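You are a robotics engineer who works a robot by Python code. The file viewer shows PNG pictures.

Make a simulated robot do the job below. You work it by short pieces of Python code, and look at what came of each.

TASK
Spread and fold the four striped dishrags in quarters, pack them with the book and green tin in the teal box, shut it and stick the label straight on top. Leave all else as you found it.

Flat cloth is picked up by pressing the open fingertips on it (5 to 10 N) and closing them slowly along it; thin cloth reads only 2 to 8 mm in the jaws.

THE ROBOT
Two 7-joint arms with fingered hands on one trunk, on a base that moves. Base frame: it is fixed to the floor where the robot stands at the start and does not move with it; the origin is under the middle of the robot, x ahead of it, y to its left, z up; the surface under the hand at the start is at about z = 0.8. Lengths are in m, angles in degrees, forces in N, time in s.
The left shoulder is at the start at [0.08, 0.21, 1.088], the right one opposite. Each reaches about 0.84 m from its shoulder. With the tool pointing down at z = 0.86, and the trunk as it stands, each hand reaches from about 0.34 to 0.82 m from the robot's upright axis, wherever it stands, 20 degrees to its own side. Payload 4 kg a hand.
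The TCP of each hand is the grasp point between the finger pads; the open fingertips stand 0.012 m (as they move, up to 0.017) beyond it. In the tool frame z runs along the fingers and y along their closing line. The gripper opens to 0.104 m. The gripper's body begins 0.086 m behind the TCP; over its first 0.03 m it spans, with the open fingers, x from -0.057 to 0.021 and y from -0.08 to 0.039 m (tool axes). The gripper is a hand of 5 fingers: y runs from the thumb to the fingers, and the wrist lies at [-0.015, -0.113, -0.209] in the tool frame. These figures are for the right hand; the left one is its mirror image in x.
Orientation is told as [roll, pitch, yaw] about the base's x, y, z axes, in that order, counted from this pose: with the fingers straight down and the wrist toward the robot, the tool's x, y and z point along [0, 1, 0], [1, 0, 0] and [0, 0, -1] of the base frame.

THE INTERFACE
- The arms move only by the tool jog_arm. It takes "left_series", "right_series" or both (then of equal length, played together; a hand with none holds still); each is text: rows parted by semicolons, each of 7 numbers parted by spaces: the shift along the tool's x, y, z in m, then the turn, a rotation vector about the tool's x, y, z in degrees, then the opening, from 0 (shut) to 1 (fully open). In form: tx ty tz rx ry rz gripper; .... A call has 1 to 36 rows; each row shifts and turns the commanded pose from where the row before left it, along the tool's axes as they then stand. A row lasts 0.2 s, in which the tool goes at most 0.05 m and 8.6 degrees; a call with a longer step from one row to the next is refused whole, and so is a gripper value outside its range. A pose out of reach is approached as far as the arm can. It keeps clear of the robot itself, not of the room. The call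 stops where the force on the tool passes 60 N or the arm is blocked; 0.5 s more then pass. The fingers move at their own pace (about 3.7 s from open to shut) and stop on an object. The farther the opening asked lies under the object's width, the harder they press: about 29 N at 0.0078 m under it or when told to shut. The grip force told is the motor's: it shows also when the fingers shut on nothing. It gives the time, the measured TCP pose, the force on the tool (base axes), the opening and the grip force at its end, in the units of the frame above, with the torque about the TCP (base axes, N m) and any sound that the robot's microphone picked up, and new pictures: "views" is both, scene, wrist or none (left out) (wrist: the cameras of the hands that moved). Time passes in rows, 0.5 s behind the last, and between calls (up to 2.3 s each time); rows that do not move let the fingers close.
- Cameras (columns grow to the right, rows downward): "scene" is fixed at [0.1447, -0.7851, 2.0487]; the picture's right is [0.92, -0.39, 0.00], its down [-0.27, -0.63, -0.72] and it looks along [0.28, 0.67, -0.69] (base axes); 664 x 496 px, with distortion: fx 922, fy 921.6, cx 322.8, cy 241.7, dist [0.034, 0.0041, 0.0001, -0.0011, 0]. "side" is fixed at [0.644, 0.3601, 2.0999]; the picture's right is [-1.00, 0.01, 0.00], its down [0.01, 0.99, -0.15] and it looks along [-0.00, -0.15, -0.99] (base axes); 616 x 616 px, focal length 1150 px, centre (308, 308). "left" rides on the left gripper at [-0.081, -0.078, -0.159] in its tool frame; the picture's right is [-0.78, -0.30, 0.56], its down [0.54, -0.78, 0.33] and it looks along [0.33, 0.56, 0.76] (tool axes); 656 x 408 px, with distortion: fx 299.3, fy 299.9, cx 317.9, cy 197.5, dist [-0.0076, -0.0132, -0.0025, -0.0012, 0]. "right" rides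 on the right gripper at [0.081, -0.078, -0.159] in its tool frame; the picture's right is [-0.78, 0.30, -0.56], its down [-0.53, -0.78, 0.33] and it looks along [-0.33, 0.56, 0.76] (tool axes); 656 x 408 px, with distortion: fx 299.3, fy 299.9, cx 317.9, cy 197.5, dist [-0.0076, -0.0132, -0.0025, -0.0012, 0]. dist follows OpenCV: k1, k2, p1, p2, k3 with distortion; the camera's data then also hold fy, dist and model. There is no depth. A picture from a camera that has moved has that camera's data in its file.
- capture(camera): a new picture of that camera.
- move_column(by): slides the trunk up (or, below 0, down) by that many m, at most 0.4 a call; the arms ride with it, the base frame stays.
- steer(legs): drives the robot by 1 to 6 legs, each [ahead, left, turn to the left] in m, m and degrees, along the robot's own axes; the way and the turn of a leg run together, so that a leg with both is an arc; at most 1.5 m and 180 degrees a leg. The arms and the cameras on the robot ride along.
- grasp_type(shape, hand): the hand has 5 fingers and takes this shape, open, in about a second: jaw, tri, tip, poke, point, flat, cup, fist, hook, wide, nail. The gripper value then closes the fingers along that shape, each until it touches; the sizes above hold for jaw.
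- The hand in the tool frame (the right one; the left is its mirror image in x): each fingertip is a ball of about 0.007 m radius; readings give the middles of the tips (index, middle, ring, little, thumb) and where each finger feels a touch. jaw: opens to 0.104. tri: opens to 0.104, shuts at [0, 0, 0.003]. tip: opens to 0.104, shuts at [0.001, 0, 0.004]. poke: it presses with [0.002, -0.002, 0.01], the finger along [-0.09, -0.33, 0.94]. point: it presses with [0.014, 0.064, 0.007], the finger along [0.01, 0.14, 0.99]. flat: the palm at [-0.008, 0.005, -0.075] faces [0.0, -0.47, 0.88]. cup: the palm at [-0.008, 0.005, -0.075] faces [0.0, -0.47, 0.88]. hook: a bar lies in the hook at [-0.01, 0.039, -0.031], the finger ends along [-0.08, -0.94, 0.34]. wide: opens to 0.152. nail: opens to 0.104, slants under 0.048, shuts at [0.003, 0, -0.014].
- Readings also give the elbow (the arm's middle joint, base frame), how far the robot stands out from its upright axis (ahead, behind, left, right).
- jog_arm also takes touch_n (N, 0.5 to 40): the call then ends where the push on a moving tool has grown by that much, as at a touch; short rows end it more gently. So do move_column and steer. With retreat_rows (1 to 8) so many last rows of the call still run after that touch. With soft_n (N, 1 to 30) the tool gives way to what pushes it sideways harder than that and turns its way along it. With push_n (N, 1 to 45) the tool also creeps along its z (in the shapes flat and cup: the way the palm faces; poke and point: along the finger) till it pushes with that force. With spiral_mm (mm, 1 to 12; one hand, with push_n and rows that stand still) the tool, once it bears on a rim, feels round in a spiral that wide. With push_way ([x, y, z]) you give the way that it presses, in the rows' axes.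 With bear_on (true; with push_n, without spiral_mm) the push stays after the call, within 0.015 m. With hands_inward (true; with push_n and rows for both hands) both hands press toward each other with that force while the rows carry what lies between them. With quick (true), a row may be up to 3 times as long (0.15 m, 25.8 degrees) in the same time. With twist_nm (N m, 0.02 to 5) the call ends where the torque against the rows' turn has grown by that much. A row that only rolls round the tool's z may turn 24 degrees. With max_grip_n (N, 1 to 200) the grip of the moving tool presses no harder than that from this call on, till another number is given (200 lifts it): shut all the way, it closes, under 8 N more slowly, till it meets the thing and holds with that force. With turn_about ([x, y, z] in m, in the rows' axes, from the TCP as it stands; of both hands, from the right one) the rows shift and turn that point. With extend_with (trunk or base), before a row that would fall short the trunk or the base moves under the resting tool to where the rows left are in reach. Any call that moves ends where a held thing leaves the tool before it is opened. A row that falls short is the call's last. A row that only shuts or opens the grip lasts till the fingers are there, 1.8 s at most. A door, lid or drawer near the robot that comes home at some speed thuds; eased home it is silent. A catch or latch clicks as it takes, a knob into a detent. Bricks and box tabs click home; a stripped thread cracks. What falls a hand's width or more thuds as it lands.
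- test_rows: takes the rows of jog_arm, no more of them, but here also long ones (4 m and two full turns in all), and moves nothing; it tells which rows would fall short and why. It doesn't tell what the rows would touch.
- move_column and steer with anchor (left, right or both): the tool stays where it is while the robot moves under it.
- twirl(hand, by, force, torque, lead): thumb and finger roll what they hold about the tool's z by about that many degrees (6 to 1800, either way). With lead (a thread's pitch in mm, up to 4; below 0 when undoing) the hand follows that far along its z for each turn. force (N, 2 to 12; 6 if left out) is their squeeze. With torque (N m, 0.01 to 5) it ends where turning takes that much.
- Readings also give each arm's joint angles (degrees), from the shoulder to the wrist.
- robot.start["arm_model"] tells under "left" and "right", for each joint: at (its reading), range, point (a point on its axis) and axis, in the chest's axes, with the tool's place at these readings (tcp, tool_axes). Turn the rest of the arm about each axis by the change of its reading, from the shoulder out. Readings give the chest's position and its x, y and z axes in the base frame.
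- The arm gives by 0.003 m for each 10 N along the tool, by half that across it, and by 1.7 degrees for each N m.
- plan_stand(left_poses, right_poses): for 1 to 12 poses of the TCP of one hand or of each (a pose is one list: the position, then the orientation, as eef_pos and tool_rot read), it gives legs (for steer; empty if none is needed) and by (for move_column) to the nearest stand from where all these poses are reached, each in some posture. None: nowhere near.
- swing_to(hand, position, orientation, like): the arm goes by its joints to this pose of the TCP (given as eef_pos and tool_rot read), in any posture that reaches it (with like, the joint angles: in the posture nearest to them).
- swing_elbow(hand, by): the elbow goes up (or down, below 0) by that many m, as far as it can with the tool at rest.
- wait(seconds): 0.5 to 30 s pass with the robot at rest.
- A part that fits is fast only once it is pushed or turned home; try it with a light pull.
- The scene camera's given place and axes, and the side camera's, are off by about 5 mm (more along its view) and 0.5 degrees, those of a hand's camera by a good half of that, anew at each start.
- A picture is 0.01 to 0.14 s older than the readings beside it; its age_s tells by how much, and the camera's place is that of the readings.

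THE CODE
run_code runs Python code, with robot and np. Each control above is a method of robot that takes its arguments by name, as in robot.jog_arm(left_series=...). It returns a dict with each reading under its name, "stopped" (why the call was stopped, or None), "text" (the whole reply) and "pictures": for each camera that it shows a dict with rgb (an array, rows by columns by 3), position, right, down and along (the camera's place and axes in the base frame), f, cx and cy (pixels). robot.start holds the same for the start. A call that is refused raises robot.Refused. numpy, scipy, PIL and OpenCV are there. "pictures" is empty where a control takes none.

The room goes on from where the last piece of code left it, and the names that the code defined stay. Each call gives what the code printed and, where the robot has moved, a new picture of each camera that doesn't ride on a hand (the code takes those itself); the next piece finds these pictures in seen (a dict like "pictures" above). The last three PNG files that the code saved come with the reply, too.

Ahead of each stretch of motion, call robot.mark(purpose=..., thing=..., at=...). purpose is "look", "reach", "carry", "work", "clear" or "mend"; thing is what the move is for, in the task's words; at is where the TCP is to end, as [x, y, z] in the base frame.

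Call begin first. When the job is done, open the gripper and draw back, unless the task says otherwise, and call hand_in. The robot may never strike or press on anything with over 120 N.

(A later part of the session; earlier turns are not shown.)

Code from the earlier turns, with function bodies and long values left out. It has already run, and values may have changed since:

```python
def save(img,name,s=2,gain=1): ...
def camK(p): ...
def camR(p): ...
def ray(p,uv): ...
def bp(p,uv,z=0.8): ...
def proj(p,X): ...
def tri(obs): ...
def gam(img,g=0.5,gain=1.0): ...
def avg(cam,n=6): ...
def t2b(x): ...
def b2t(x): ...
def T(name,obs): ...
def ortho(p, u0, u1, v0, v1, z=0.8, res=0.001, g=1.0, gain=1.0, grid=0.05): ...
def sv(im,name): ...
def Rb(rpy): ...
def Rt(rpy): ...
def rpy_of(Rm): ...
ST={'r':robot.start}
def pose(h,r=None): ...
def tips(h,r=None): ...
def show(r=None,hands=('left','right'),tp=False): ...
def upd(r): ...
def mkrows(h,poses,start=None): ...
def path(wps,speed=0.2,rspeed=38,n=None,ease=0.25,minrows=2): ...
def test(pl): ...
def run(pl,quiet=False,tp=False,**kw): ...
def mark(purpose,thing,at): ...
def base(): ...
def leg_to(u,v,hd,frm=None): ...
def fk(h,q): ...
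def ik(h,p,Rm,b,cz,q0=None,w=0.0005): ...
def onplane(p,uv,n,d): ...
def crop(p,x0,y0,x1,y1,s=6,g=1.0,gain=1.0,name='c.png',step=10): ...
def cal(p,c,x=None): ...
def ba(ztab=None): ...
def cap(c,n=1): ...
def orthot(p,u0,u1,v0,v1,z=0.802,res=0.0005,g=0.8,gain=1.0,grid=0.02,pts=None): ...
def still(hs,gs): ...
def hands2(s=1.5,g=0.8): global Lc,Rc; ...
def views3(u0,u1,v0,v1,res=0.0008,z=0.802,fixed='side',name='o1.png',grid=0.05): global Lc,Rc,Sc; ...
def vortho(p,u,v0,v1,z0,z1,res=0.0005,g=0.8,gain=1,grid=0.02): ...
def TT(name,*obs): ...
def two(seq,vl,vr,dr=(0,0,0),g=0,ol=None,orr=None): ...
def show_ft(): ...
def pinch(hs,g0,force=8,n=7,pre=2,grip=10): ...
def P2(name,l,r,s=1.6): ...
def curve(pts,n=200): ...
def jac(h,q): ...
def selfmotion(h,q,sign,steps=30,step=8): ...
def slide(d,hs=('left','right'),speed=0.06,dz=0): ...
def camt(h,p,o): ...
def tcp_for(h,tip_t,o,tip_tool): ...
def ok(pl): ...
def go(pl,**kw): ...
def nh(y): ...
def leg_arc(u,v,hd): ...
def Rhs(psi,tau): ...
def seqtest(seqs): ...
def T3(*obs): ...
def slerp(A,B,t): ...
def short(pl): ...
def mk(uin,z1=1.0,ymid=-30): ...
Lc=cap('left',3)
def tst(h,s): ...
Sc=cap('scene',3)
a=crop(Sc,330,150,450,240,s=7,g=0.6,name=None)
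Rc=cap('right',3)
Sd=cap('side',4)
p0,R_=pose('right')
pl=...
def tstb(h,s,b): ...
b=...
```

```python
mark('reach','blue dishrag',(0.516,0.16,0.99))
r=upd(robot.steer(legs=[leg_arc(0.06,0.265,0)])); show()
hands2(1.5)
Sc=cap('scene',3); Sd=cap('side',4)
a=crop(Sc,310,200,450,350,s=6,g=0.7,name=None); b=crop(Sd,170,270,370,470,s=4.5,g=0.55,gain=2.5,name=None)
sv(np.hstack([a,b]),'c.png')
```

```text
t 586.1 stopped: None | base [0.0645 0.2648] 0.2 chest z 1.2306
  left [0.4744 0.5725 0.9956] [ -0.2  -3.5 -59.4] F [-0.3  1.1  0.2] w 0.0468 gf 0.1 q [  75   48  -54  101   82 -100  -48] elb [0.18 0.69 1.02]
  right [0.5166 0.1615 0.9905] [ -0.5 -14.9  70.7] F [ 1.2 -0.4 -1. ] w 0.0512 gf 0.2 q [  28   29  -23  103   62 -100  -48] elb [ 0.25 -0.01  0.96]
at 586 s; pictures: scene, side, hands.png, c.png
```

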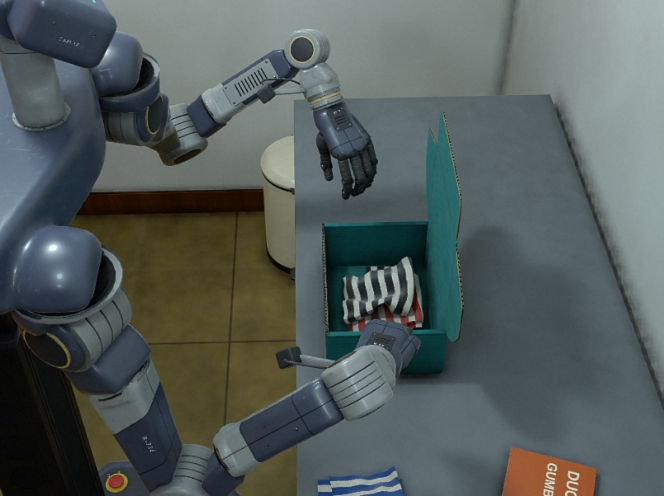

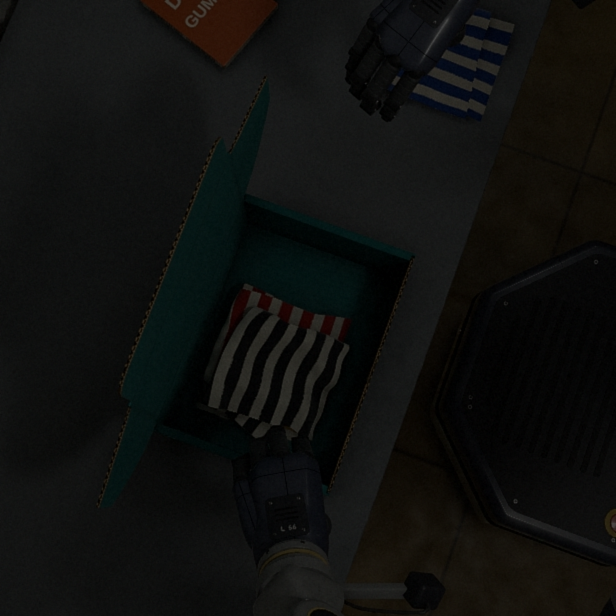

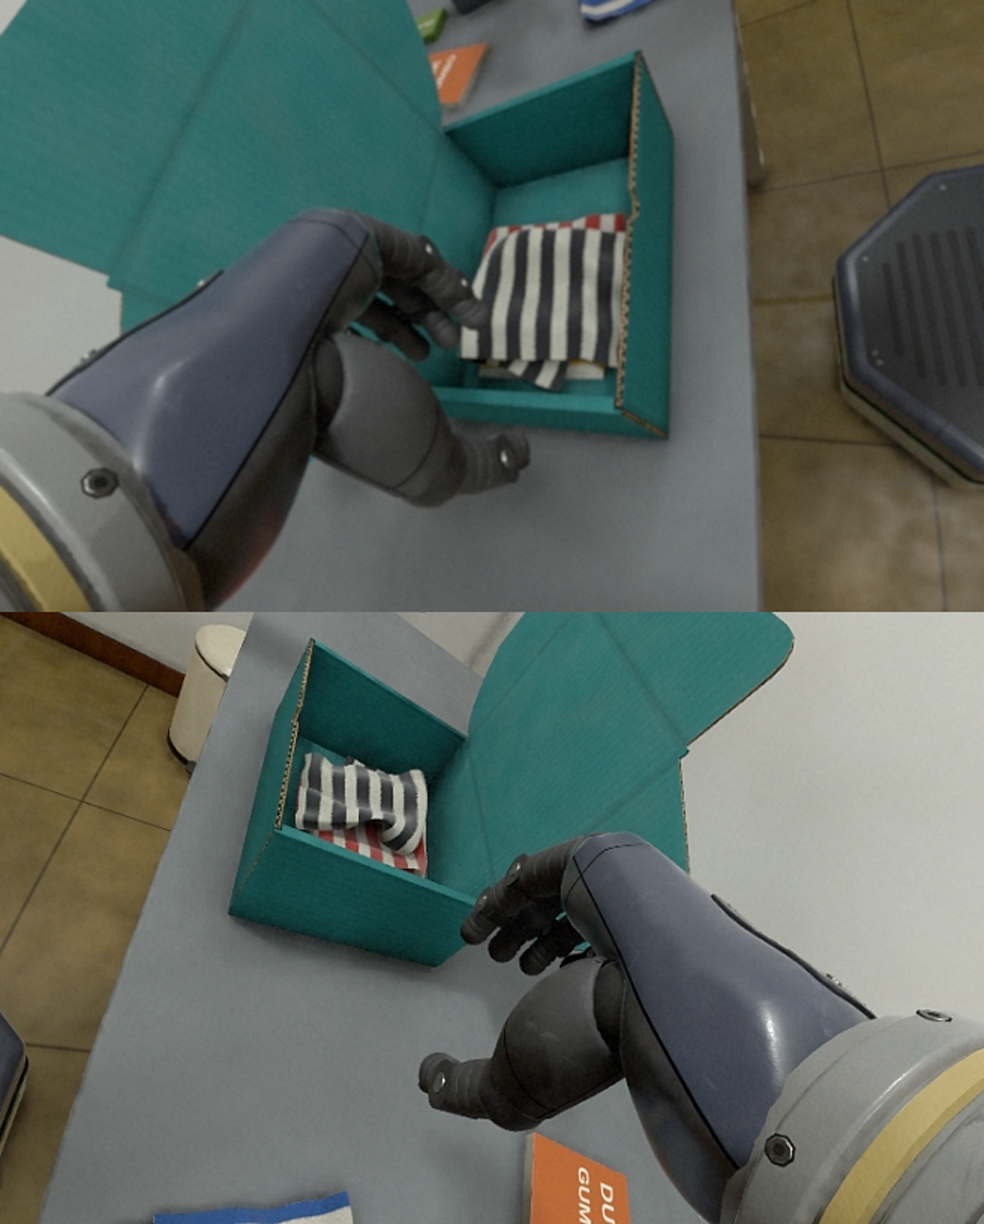

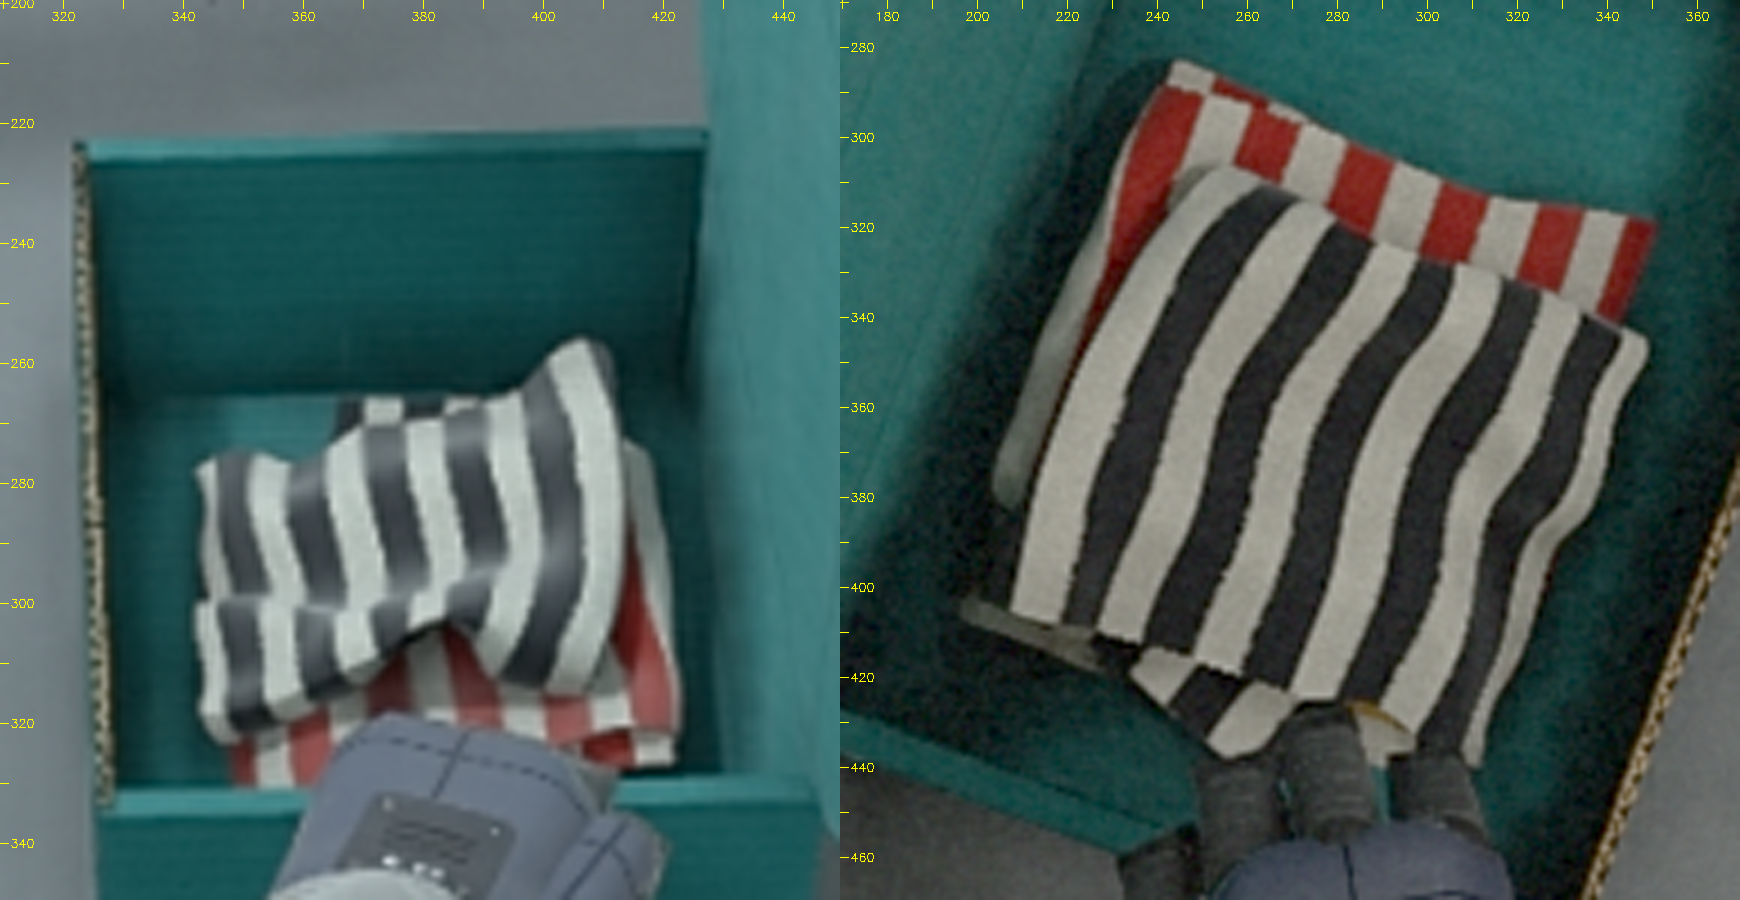

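```python
Lc=cap('left',4);Rc=cap('right',4)
a=crop(Lc,290,130,440,280,s=6,g=0.6,name=None); b=crop(Rc,180,70,305,195,s=7.2,g=0.6,name=None)
sv(np.hstack([a,b]),'c.png')
TT('far-left top corner',(Sc,(407,256)),(Sd,(207.5,405)),(Lc,(308,238)))
TT('near-left top corner',(Sc,(342.5,277)),(Sd,(310,438)))
TT('near-right',(Sc,(345,323)),(Sd,(348,346)))
TT('far-right',(Sc,(407,314)),(Sd,(247,310)))
TT('red far-right',(Sc,(421,326)),(Sd,(243,284)))
TT('peep corner',(Sc,(366,266)),(Sd,(265,439)),(Lc,(366,260)))
```

```text
far-left top corner [0.5974 0.5262 0.8579] [[0.0, -0.0], [-1.2, 1.3], [0.7, -1.4]]
near-left top corner [0.4801 0.5174 0.8156] [[0.6, -0.0], [0.9, 0.4]]
near-right [0.4779 0.4058 0.8139] [[-0.4, -0.0], [-0.6, -0.3]]
far-right [0.5923 0.4096 0.8298] [[2.4, -0.2], [3.5, 1.5]]
red far-right [0.6109 0.3831 0.8271] [[0.4, -0.0], [0.6, 0.3]]
peep corner [0.5275 0.5402 0.822 ] [[1.9, -0.8], [-1.5, 3.6], [3.7, -3.8]]
at 586 s; pictures: c.png
```

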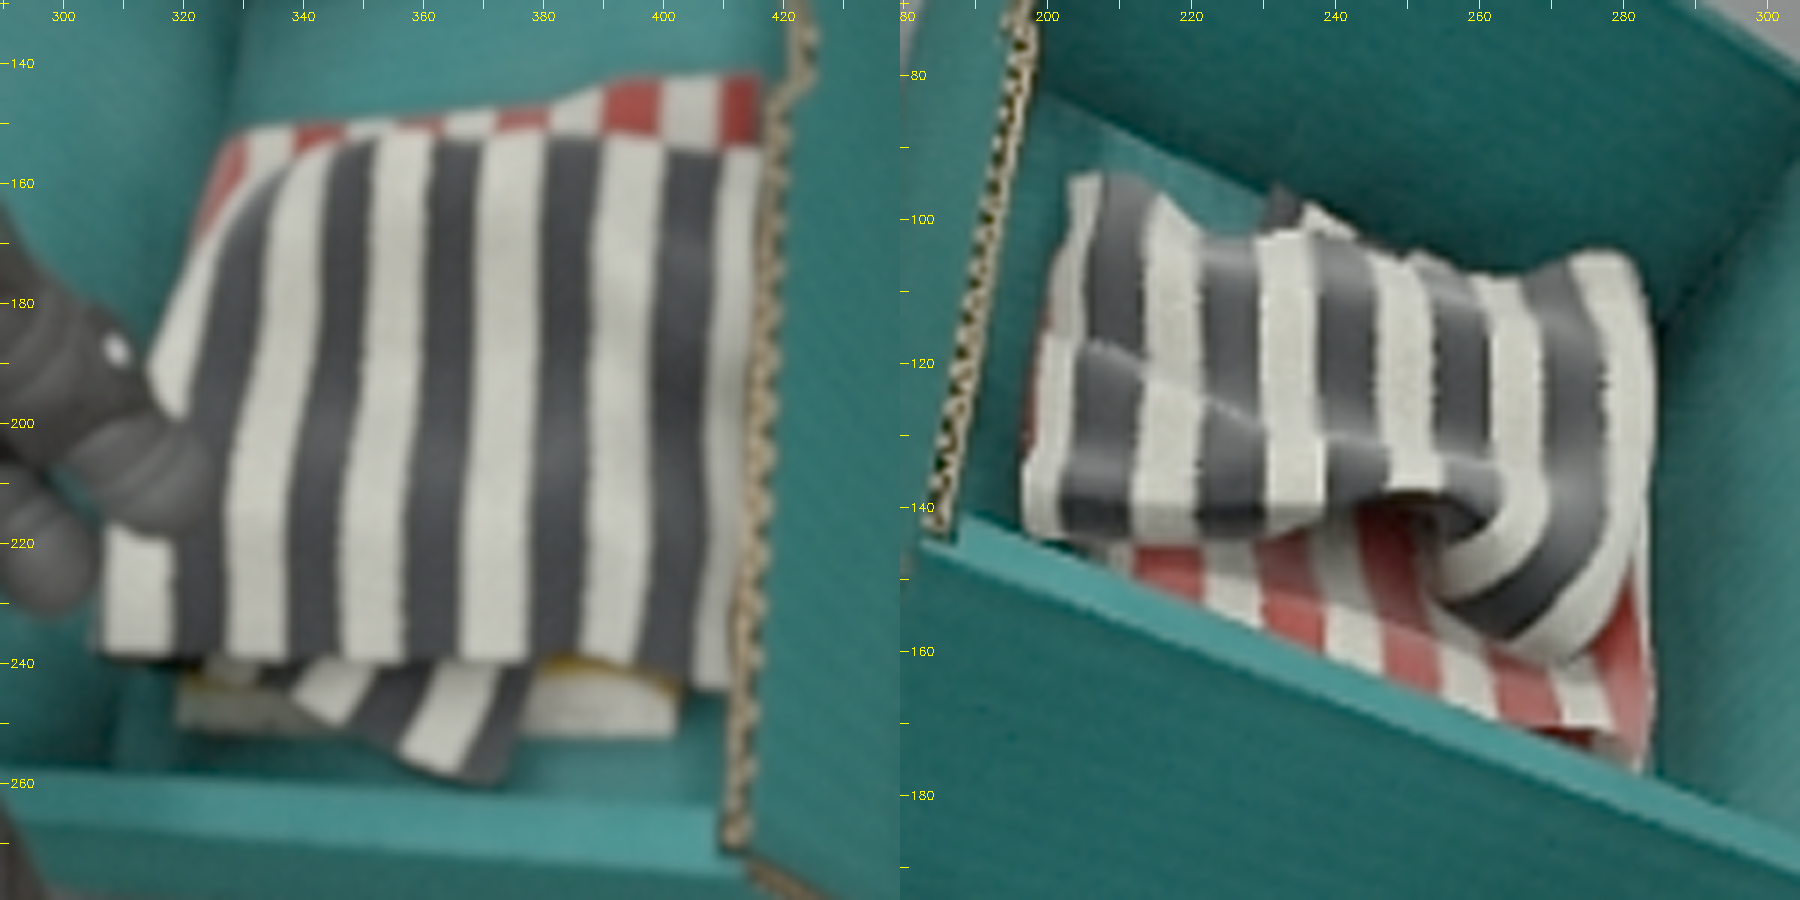

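```python
# stripe boundaries at the crest lip: scene / right cam / side
TT('lip a',(Sc,(383,304)),(Rc,(249,138)),(Sd,(281,319)))
TT('lip b',(Sc,(372,311)),(Rc,(238,141)),(Sd,(296,326)))
TT('lip c',(Sc,(358,319)),(Rc,(222,144)),(Sd,(317,331)))
TT('red hem mid',(Sd,(291,304)),(Lc,(372,147.5)))
sv(np.hstack([orthot(Sd,0.44,0.65,0.33,0.58,0.84,0.0003,g=0.55,gain=2.5),orthot(Lc,0.44,0.65,0.33,0.58,0.84,0.0003)]),'o1.png')
```

```text
lip a [0.5471 0.4113 0.8526] [[1.2, 1.1], [4.9, 1.5], [6.7, 5.2]]
lip b [0.5311 0.4093 0.8396] [[2.9, 0.1], [1.6, 0.7], [6.0, 3.2]]
lip c [0.5089 0.4037 0.827 ] [[4.3, -0.4], [-0.9, -0.1], [5.4, 1.9]]
red hem mid [0.5515 0.3803 0.8098] [[3.2, -1.3], [-1.9, 1.9]]
at 586 s; pictures: o1.png
```

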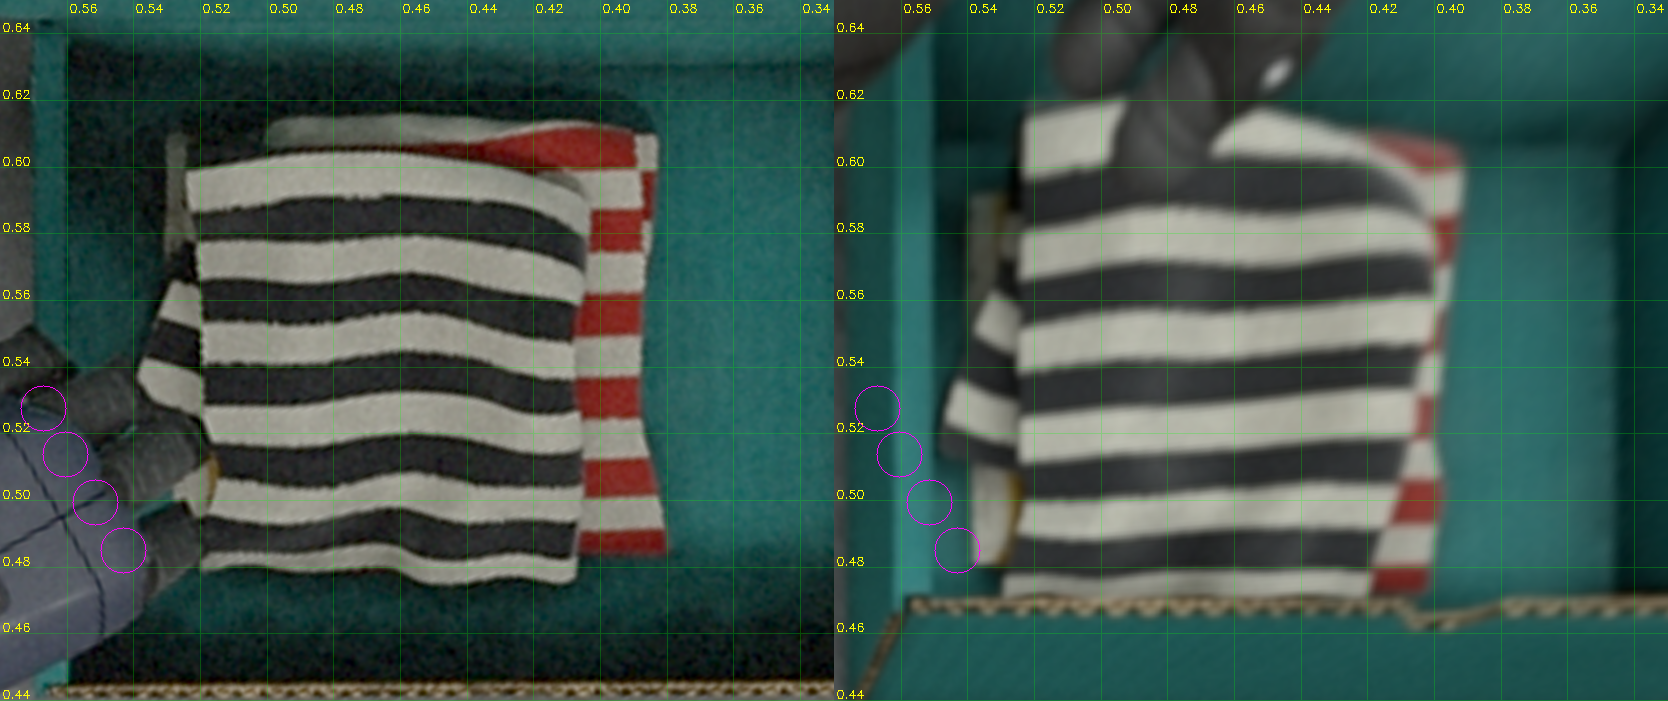

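```python
pl=path({'right':[((0.535,0.30,0.985),(0,-16,84),0.55),((0.547,0.395,0.93),(0,-18,90),0.55),((0.548,0.416,0.875),(0,-18,90),0.55),((0.548,0.418,0.848),(0,-18,90),0.55)]},speed=0.16)
print(len(pl['right']),short(pl))
mark('mend','black dishrag, rolled-under edge',(0.548,0.418,0.848))
r=go(pl,tp=True)
hands2(1.5)
```

```text
15 every row is in reach
t 589.6 stopped: None | base [0.0633 0.2669] 0.2 chest z 1.2306
  right [0.5481 0.4154 0.8481] [  0.1 -18.3  89.8] F [0.2 0.3 1.4] w 0.0557 gf 0.1 q [ -8  38 -29  58  67 -64 -68] elb [0.31 0.07 0.98]
    tips [[0.5417, 0.4504, 0.8547], [0.5588, 0.451, 0.8555], [0.5768, 0.4489, 0.8592], [0.5909, 0.4468, 0.8712], [0.5478, 0.3814, 0.8341]]
  > right joints allow a turn about the tool's z of: [190.0, -50.0]
  off goal right [ 0.0001 -0.0026  0.0001]
at 590 s; pictures: scene, side, hands.png
```

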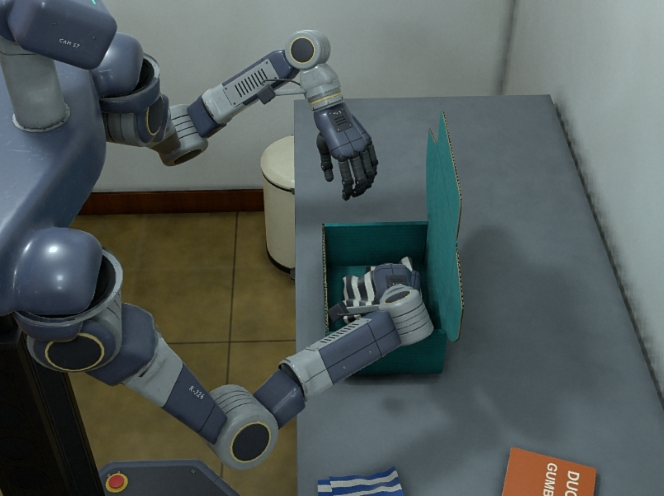

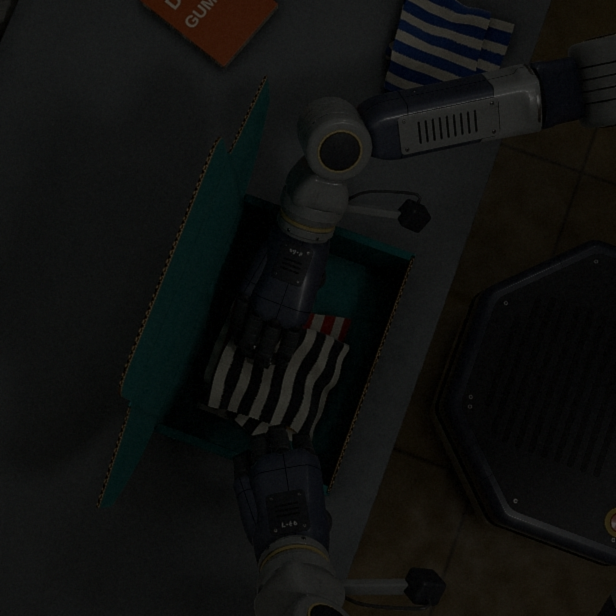

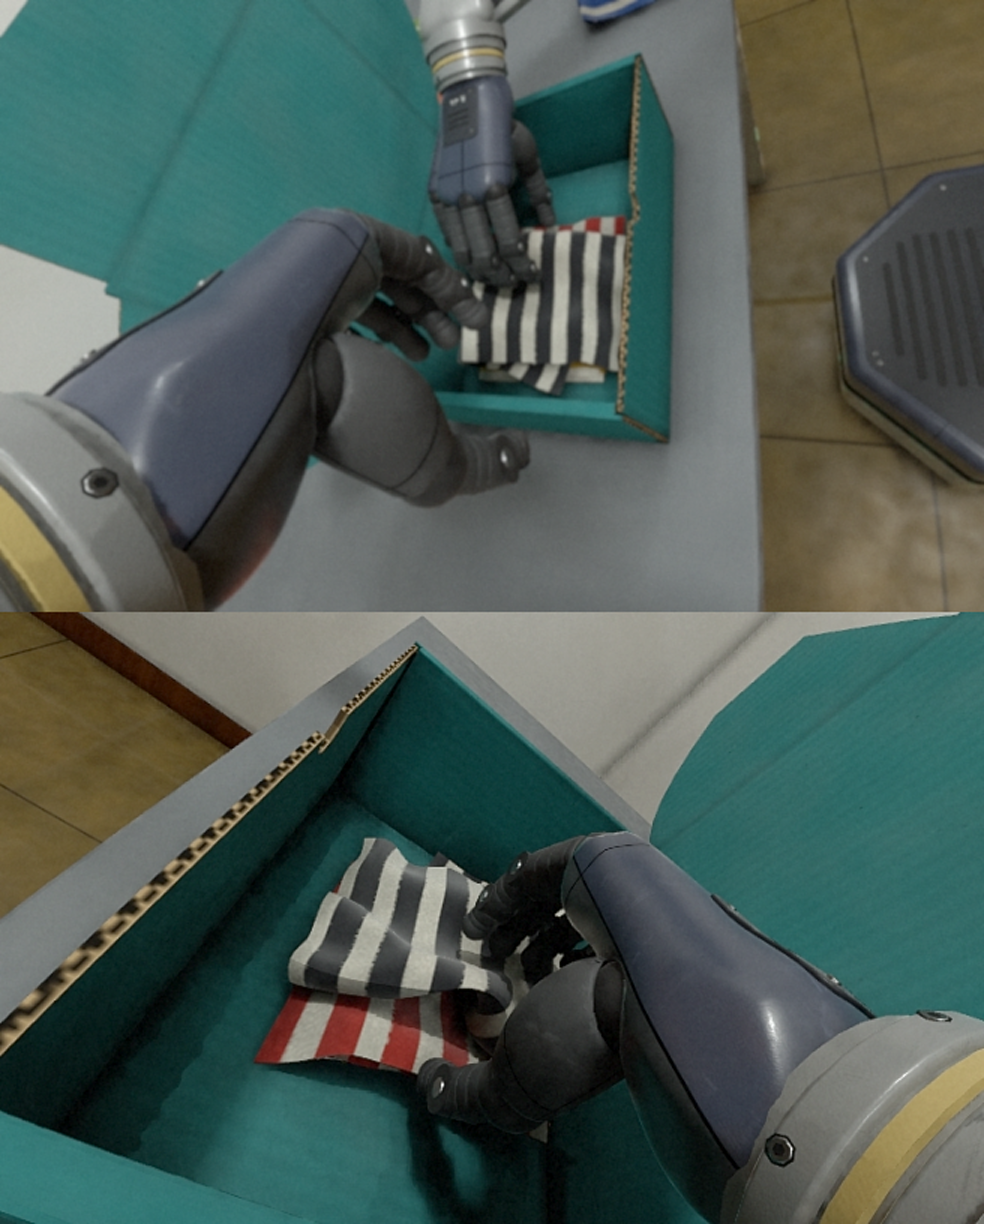

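```python
pl=path({'right':[((0.546,0.437,0.8385),None,0.0)]},n=9,ease=0.1)
pl['right']+= [pl['right'][-1]]*2
mark('mend','black dishrag, rolled-under edge',(0.546,0.44,0.885))
r=go(pl,tp=True,max_grip_n=12)
if r['right_grip_width']>0.004:
    r=go(path({'right':[((0.546,0.445,0.89),(0,-14,90),None)]},speed=0.08),tp=True)
hands2(1.5)
```

```text
t 592.3 stopped: None | base [0.0633 0.2669] 0.2 chest z 1.2306
  right [0.5461 0.4374 0.8394] [  0.  -18.3  89.9] F [-0.1  1.3 -0.7] w 0.0 gf 11.6 q [-12  39 -29  54  68 -61 -68] elb [0.32 0.08 0.99]
    tips [[0.5386, 0.4439, 0.8364], [0.5573, 0.4439, 0.8351], [0.5746, 0.4368, 0.8399], [0.5882, 0.4343, 0.8516], [0.5459, 0.4276, 0.8311]]
  > left_mean force: [-0.24, 0.9, 0.78]
  > right_mean force: [0.53, 1.13, -0.9]
  > right joints allow a turn about the tool's z of: [180.0, -50.0]
at 593 s; pictures: scene, side, hands.png
```

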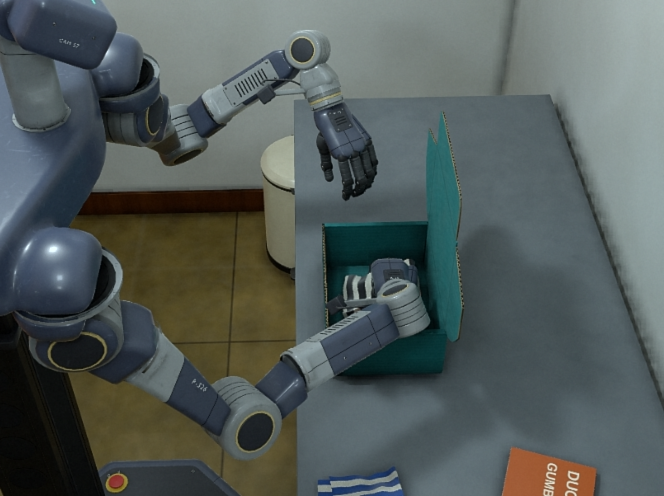

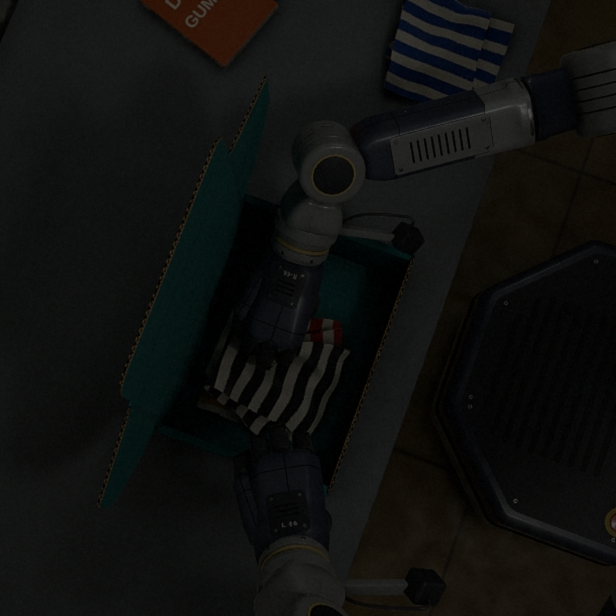

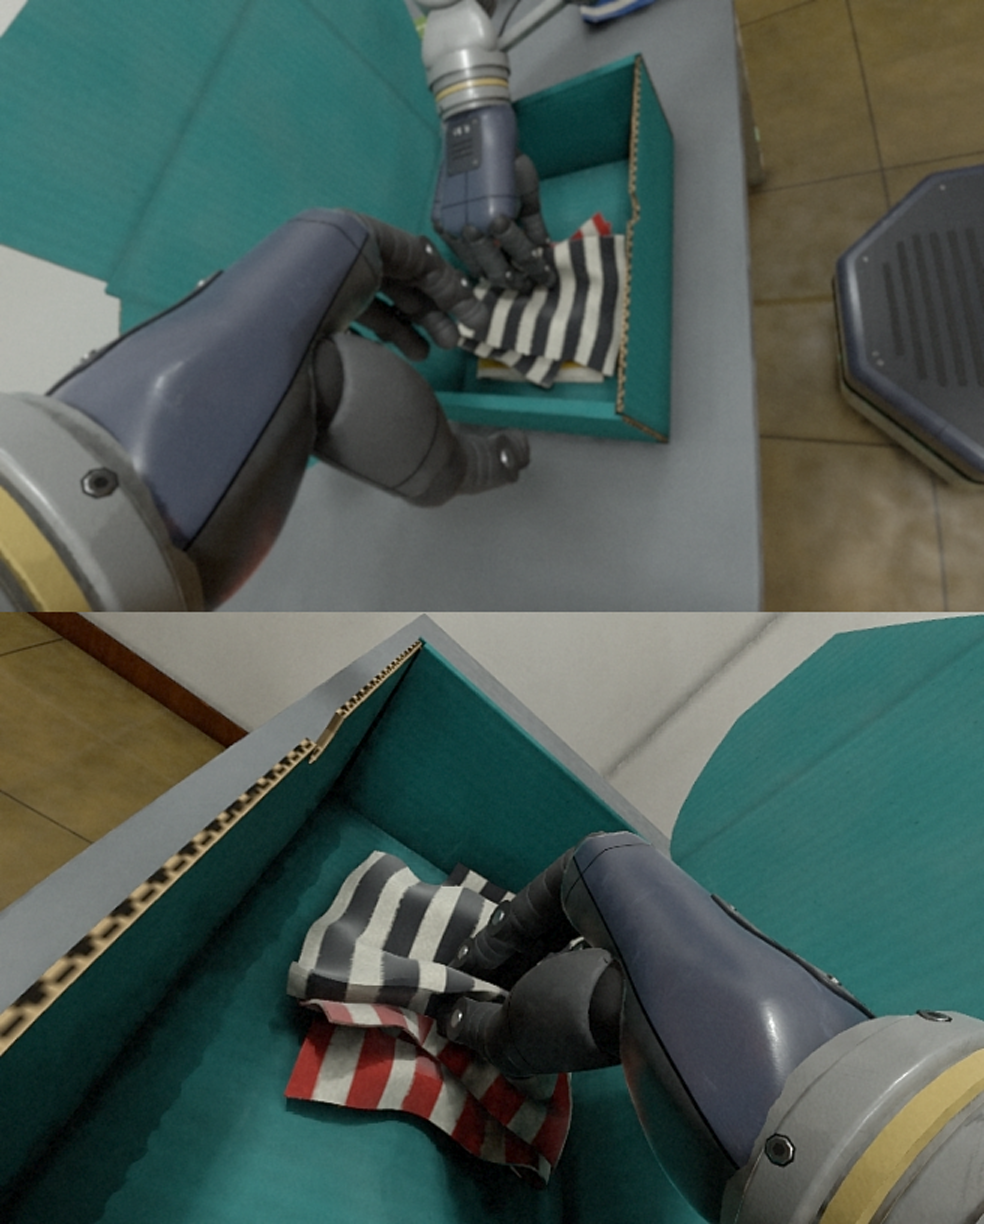

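```python
Lc=cap('left',4);Rc=cap('right',4);Sd=cap('side',4);Sc=cap('scene',3)
crop(Rc,170,140,410,400,s=4,g=0.6,name='c.png')
a=crop(Lc,290,130,440,280,s=6,g=0.6,name=None); b=crop(Sd,170,270,370,470,s=4.5,g=0.55,gain=2.5,name=None)
sv(np.hstack([a,b]),'c2.png')
print(ST['r']['text'])
```

```text
time: 592.3
left_eef_pos: [0.6492, 0.3578, 0.9962]
left_tool_rot: [-0.1, -3.4, -80.8]
left_contact_force: [-0.1, 0.9, 0.8]
left_mean force: [-0.24, 0.9, 0.78]
left_ft_torque: [-0.1, 0.05, 0.07]
left_grip_width: 0.0468
left_grip_force: 0.1
left_shape: jaw
left_fingertips: [[-0.006, 0.0307, 0.0045], [0.0107, 0.0307, 0.0039], [0.0276, 0.0307, -0.0001], [0.0427, 0.0327, -0.0123], [-0.0012, -0.0322, 0.0034]]
left_joint angles: [74.8, 47.9, -53.7, 100.9, 81.7, -100.0, -48.2]
left_elbow: [0.417, 0.575, 1.021]
right_eef_pos: [0.6677, 0.2091, 0.8394]
right_tool_rot: [0.0, -18.3, 68.6]
right_contact_force: [0.4, 1.2, -0.7]
right_mean force: [0.53, 1.13, -0.9]
right_ft_torque: [0.15, -0.07, 0.33]
right_grip_width: 0.0
right_grip_force: 11.6
right_shape: jaw
right_fingertips: [[0.0075, 0.0053, 0.0049], [-0.0112, 0.0049, 0.0062], [-0.0285, -0.0003, -0.0006], [-0.0421, 0.001, -0.0125], [0.0002, -0.0119, 0.0048]]
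right_joint angles: [-12.0, 39.4, -29.1, 53.7, 67.9, -61.0, -68.5]
right_elbow: [0.326, -0.038, 0.988]
right joints allow a turn about the tool's z of: [180.0, -50.0]
trunk travel left (down, up): [-0.606, 0.234]
robot x, y, heading: [0.1559, 0.2257, -21.1]
stands out: [0.55, 0.27, 0.49, 0.28]
chest position: [0.1568, 0.2248, 1.2306]
chest axes: [[0.9337, -0.3581, -0.0023], [0.3581, 0.9337, -0.0013], [0.0027, 0.0004, 1.0]]
at 593 s; pictures: c.png, c2.png
```

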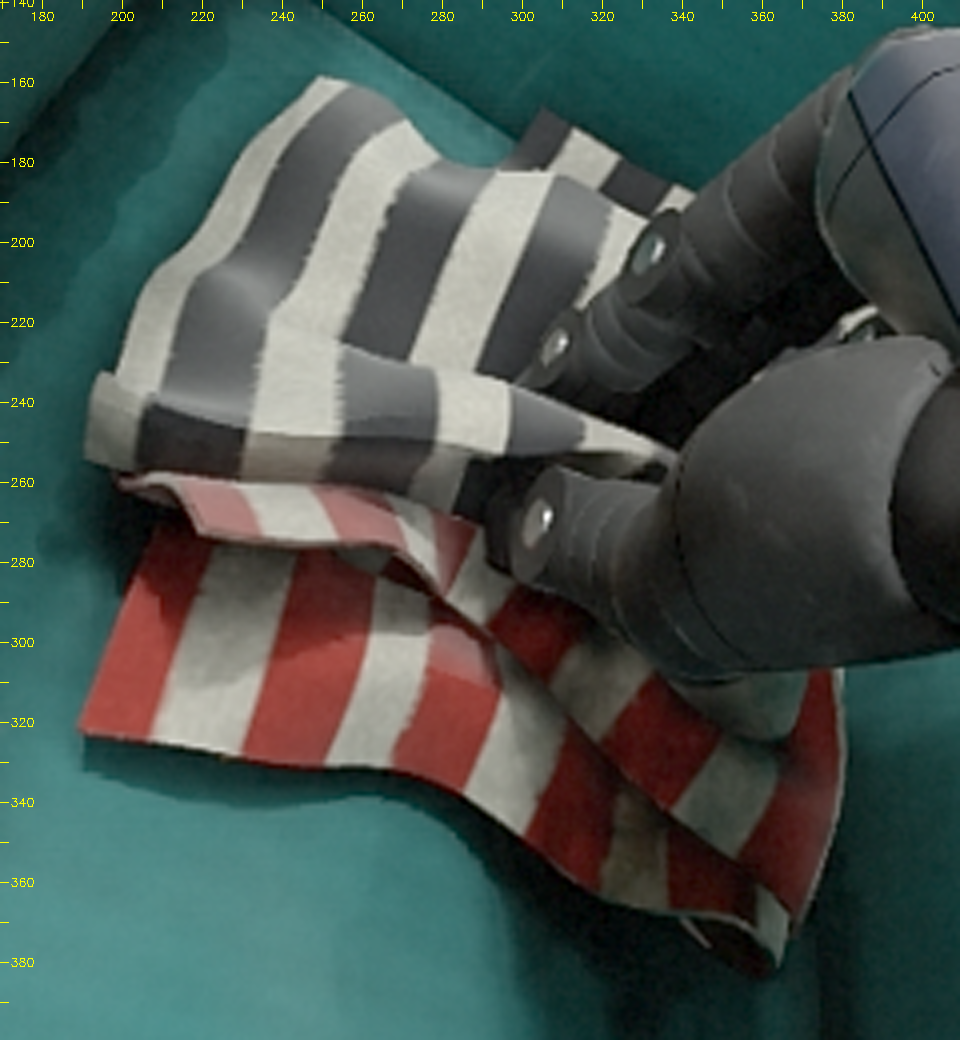

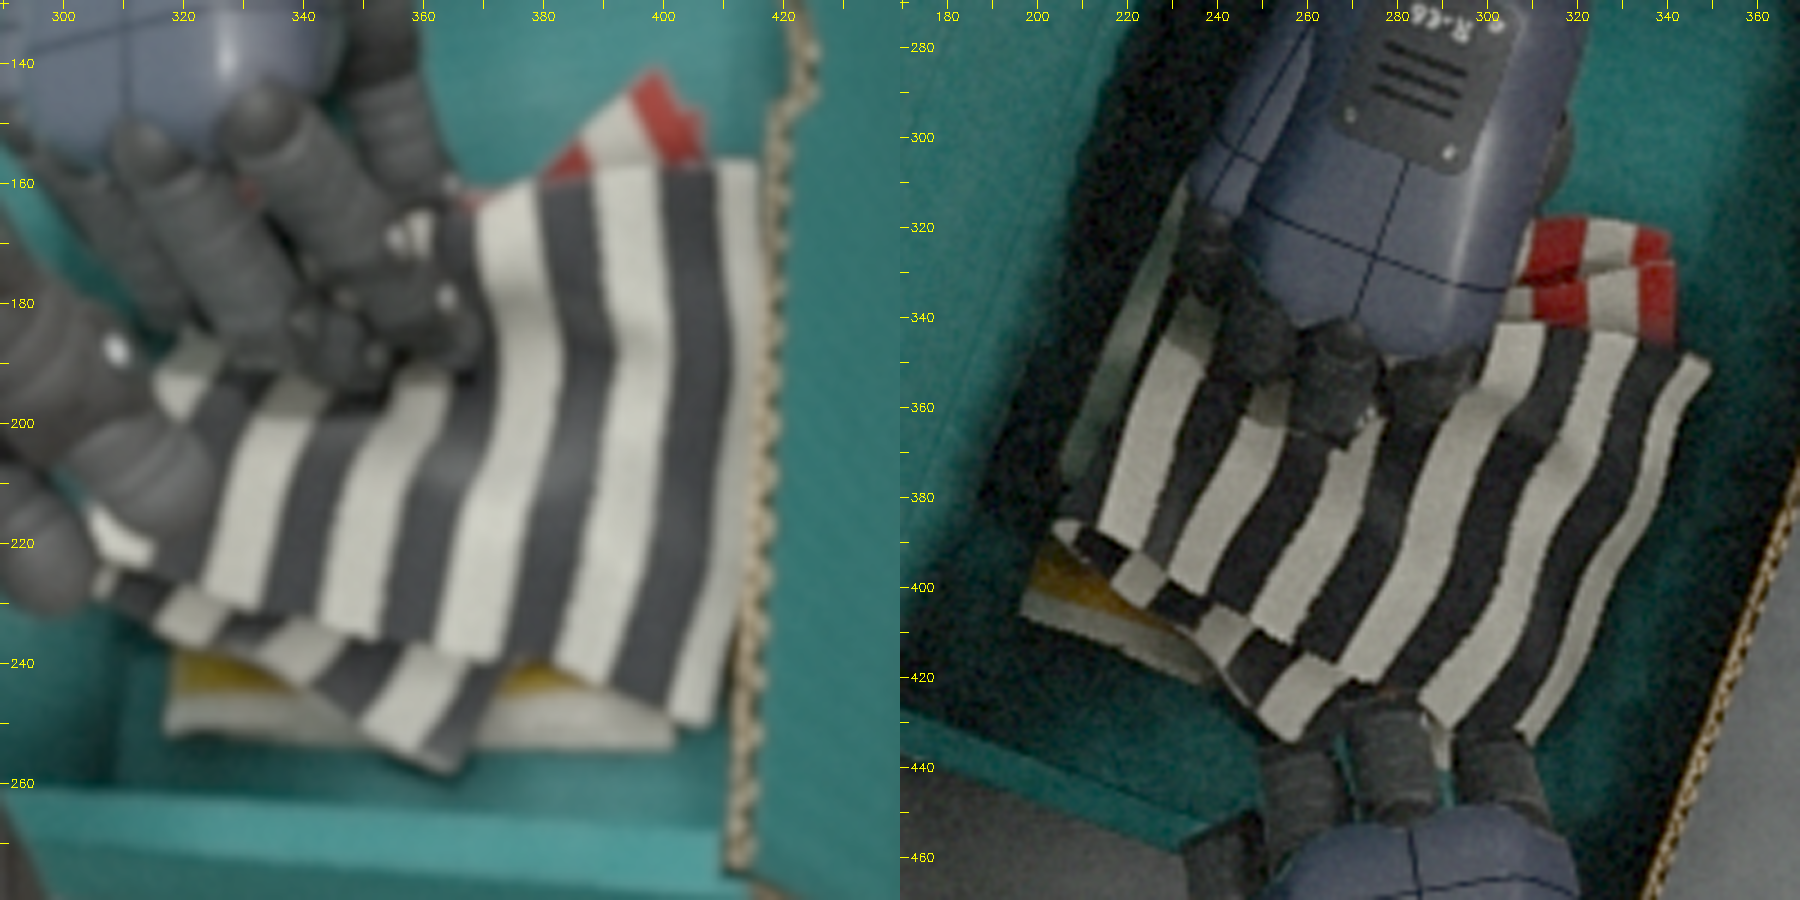

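```python
pl=path({'right':[((0.546,0.44,0.865),(0,-16,90),None),((0.546,0.462,0.915),(0,-12,90),None)]},speed=0.07)
mark('mend','black dishrag, take out to refold',(0.546,0.462,0.915))
r=go(pl,tp=True)
Lc=cap('left',3);Rc=cap('right',3)
a=crop(Rc,150,140,410,400,s=3.5,g=0.6,name=None); b=crop(Lc,270,110,452,292,s=5,g=0.6,name=None)
sv(np.hstack([a,b]),'c2.png')
```

```text
t 594.5 stopped: None | base [0.0633 0.2669] 0.2 chest z 1.2308
  right [0.5467 0.4621 0.9143] [  0.1 -12.   89.9] F [-0.8 -0.4 -1.1] w 0.0 gf 11.7 q [-14  49 -34  58  62 -67 -50] elb [0.35 0.1  1.02]
    tips [[0.5413, 0.469, 0.9097], [0.5573, 0.4681, 0.909], [0.5752, 0.4617, 0.9148], [0.5888, 0.4605, 0.9267], [0.5462, 0.4527, 0.9083]]
  > right joints allow a turn about the tool's z of: [160.0, -50.0]
at 595 s; pictures: scene, side, c2.png
```

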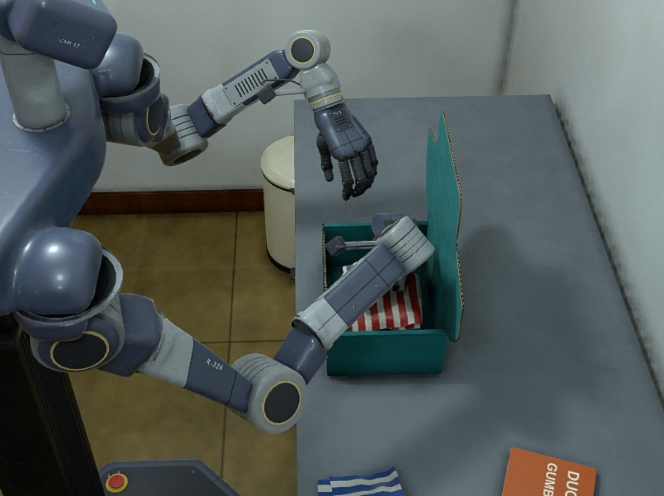

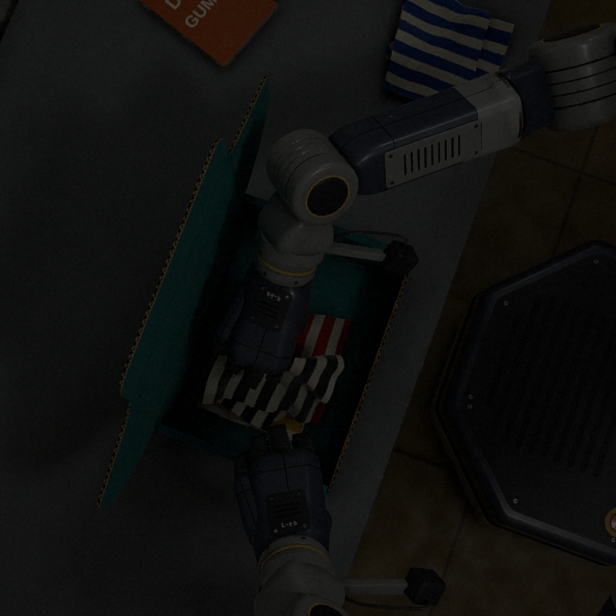

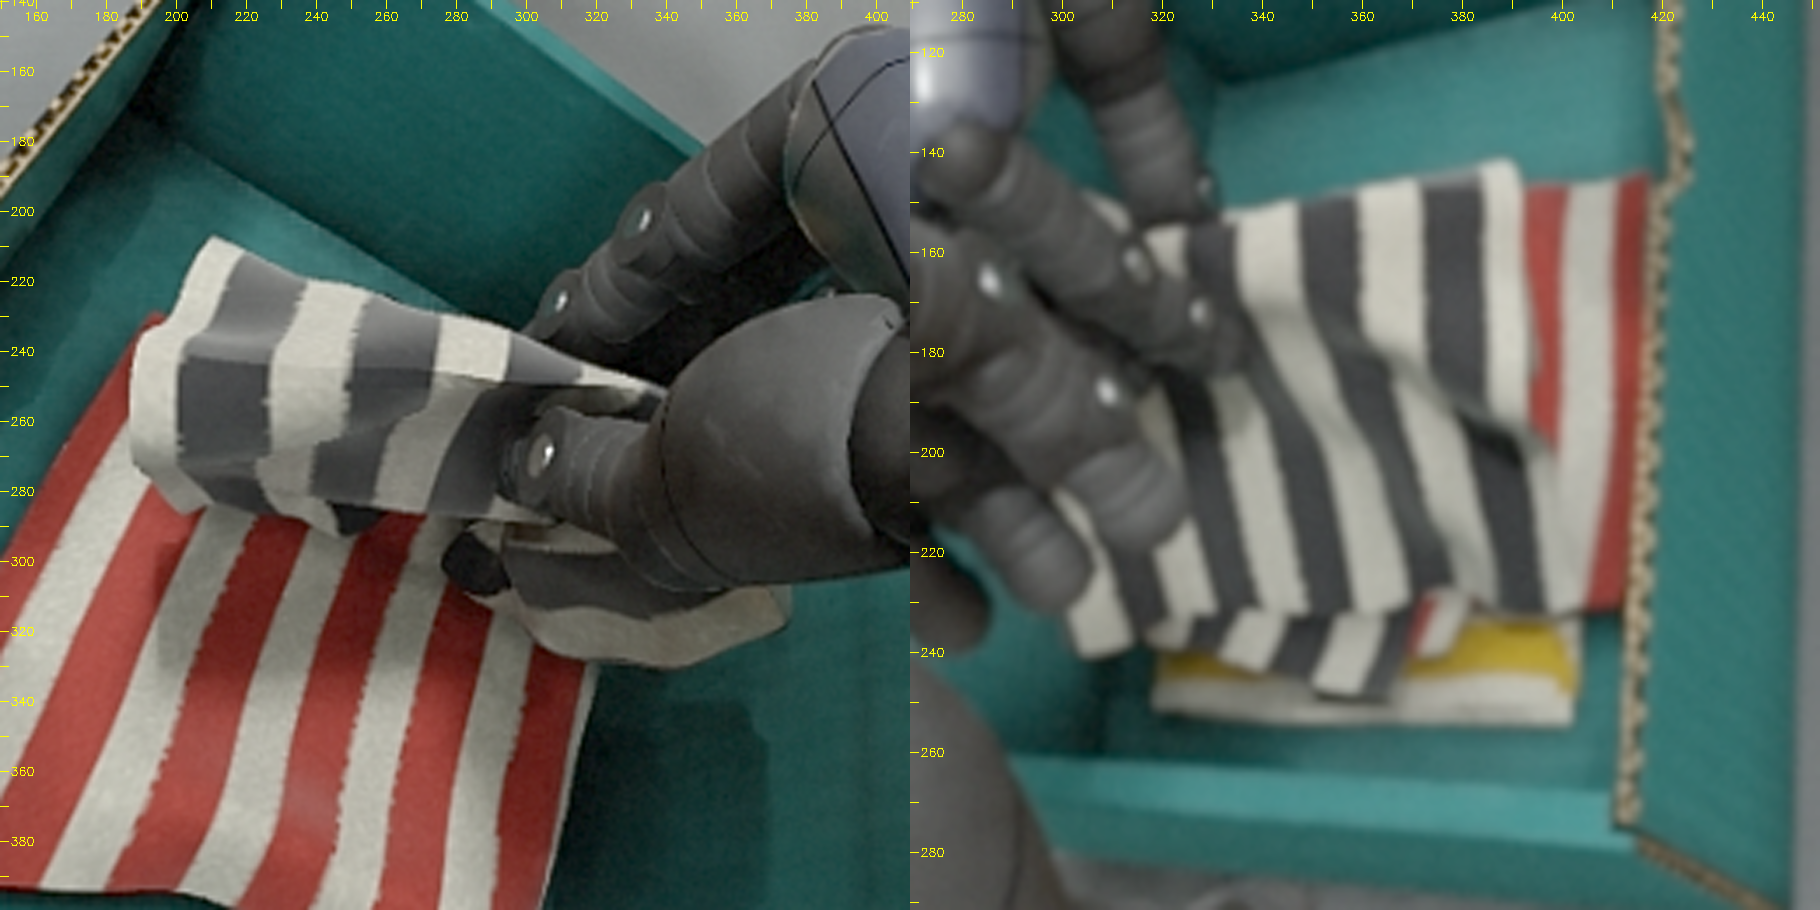

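```python
pl=path({'right':[((0.54,0.46,0.97),(0,-10,88),None),((0.525,0.42,1.065),(0,-8,75),None)]},speed=0.09)
mark('mend','black dishrag, take out to refold',(0.525,0.42,1.065))
r=go(pl,tp=True)
hands2(1.5)
Sc=cap('scene',3); crop(Sc,300,170,460,330,s=6,g=0.7,name='c.png');
```

```text
t 597.4 stopped: None | base [0.0633 0.2669] 0.2 chest z 1.2304
  right [0.5251 0.4195 1.0653] [-0.2 -8.1 75. ] F [ 0.2 -0.2 -0.8] w 0.0 gf 12.3 q [-10  58 -34  84  51 -86 -15] elb [0.38 0.09 1.06]
    tips [[0.5216, 0.4271, 1.0602], [0.5368, 0.4221, 1.0597], [0.5525, 0.4117, 1.066], [0.5655, 0.4078, 1.078], [0.5222, 0.4101, 1.06]]
  > right joints allow a turn about the tool's z of: [90.0, -90.0]
at 598 s; pictures: scene, side, hands.png, c.png
```

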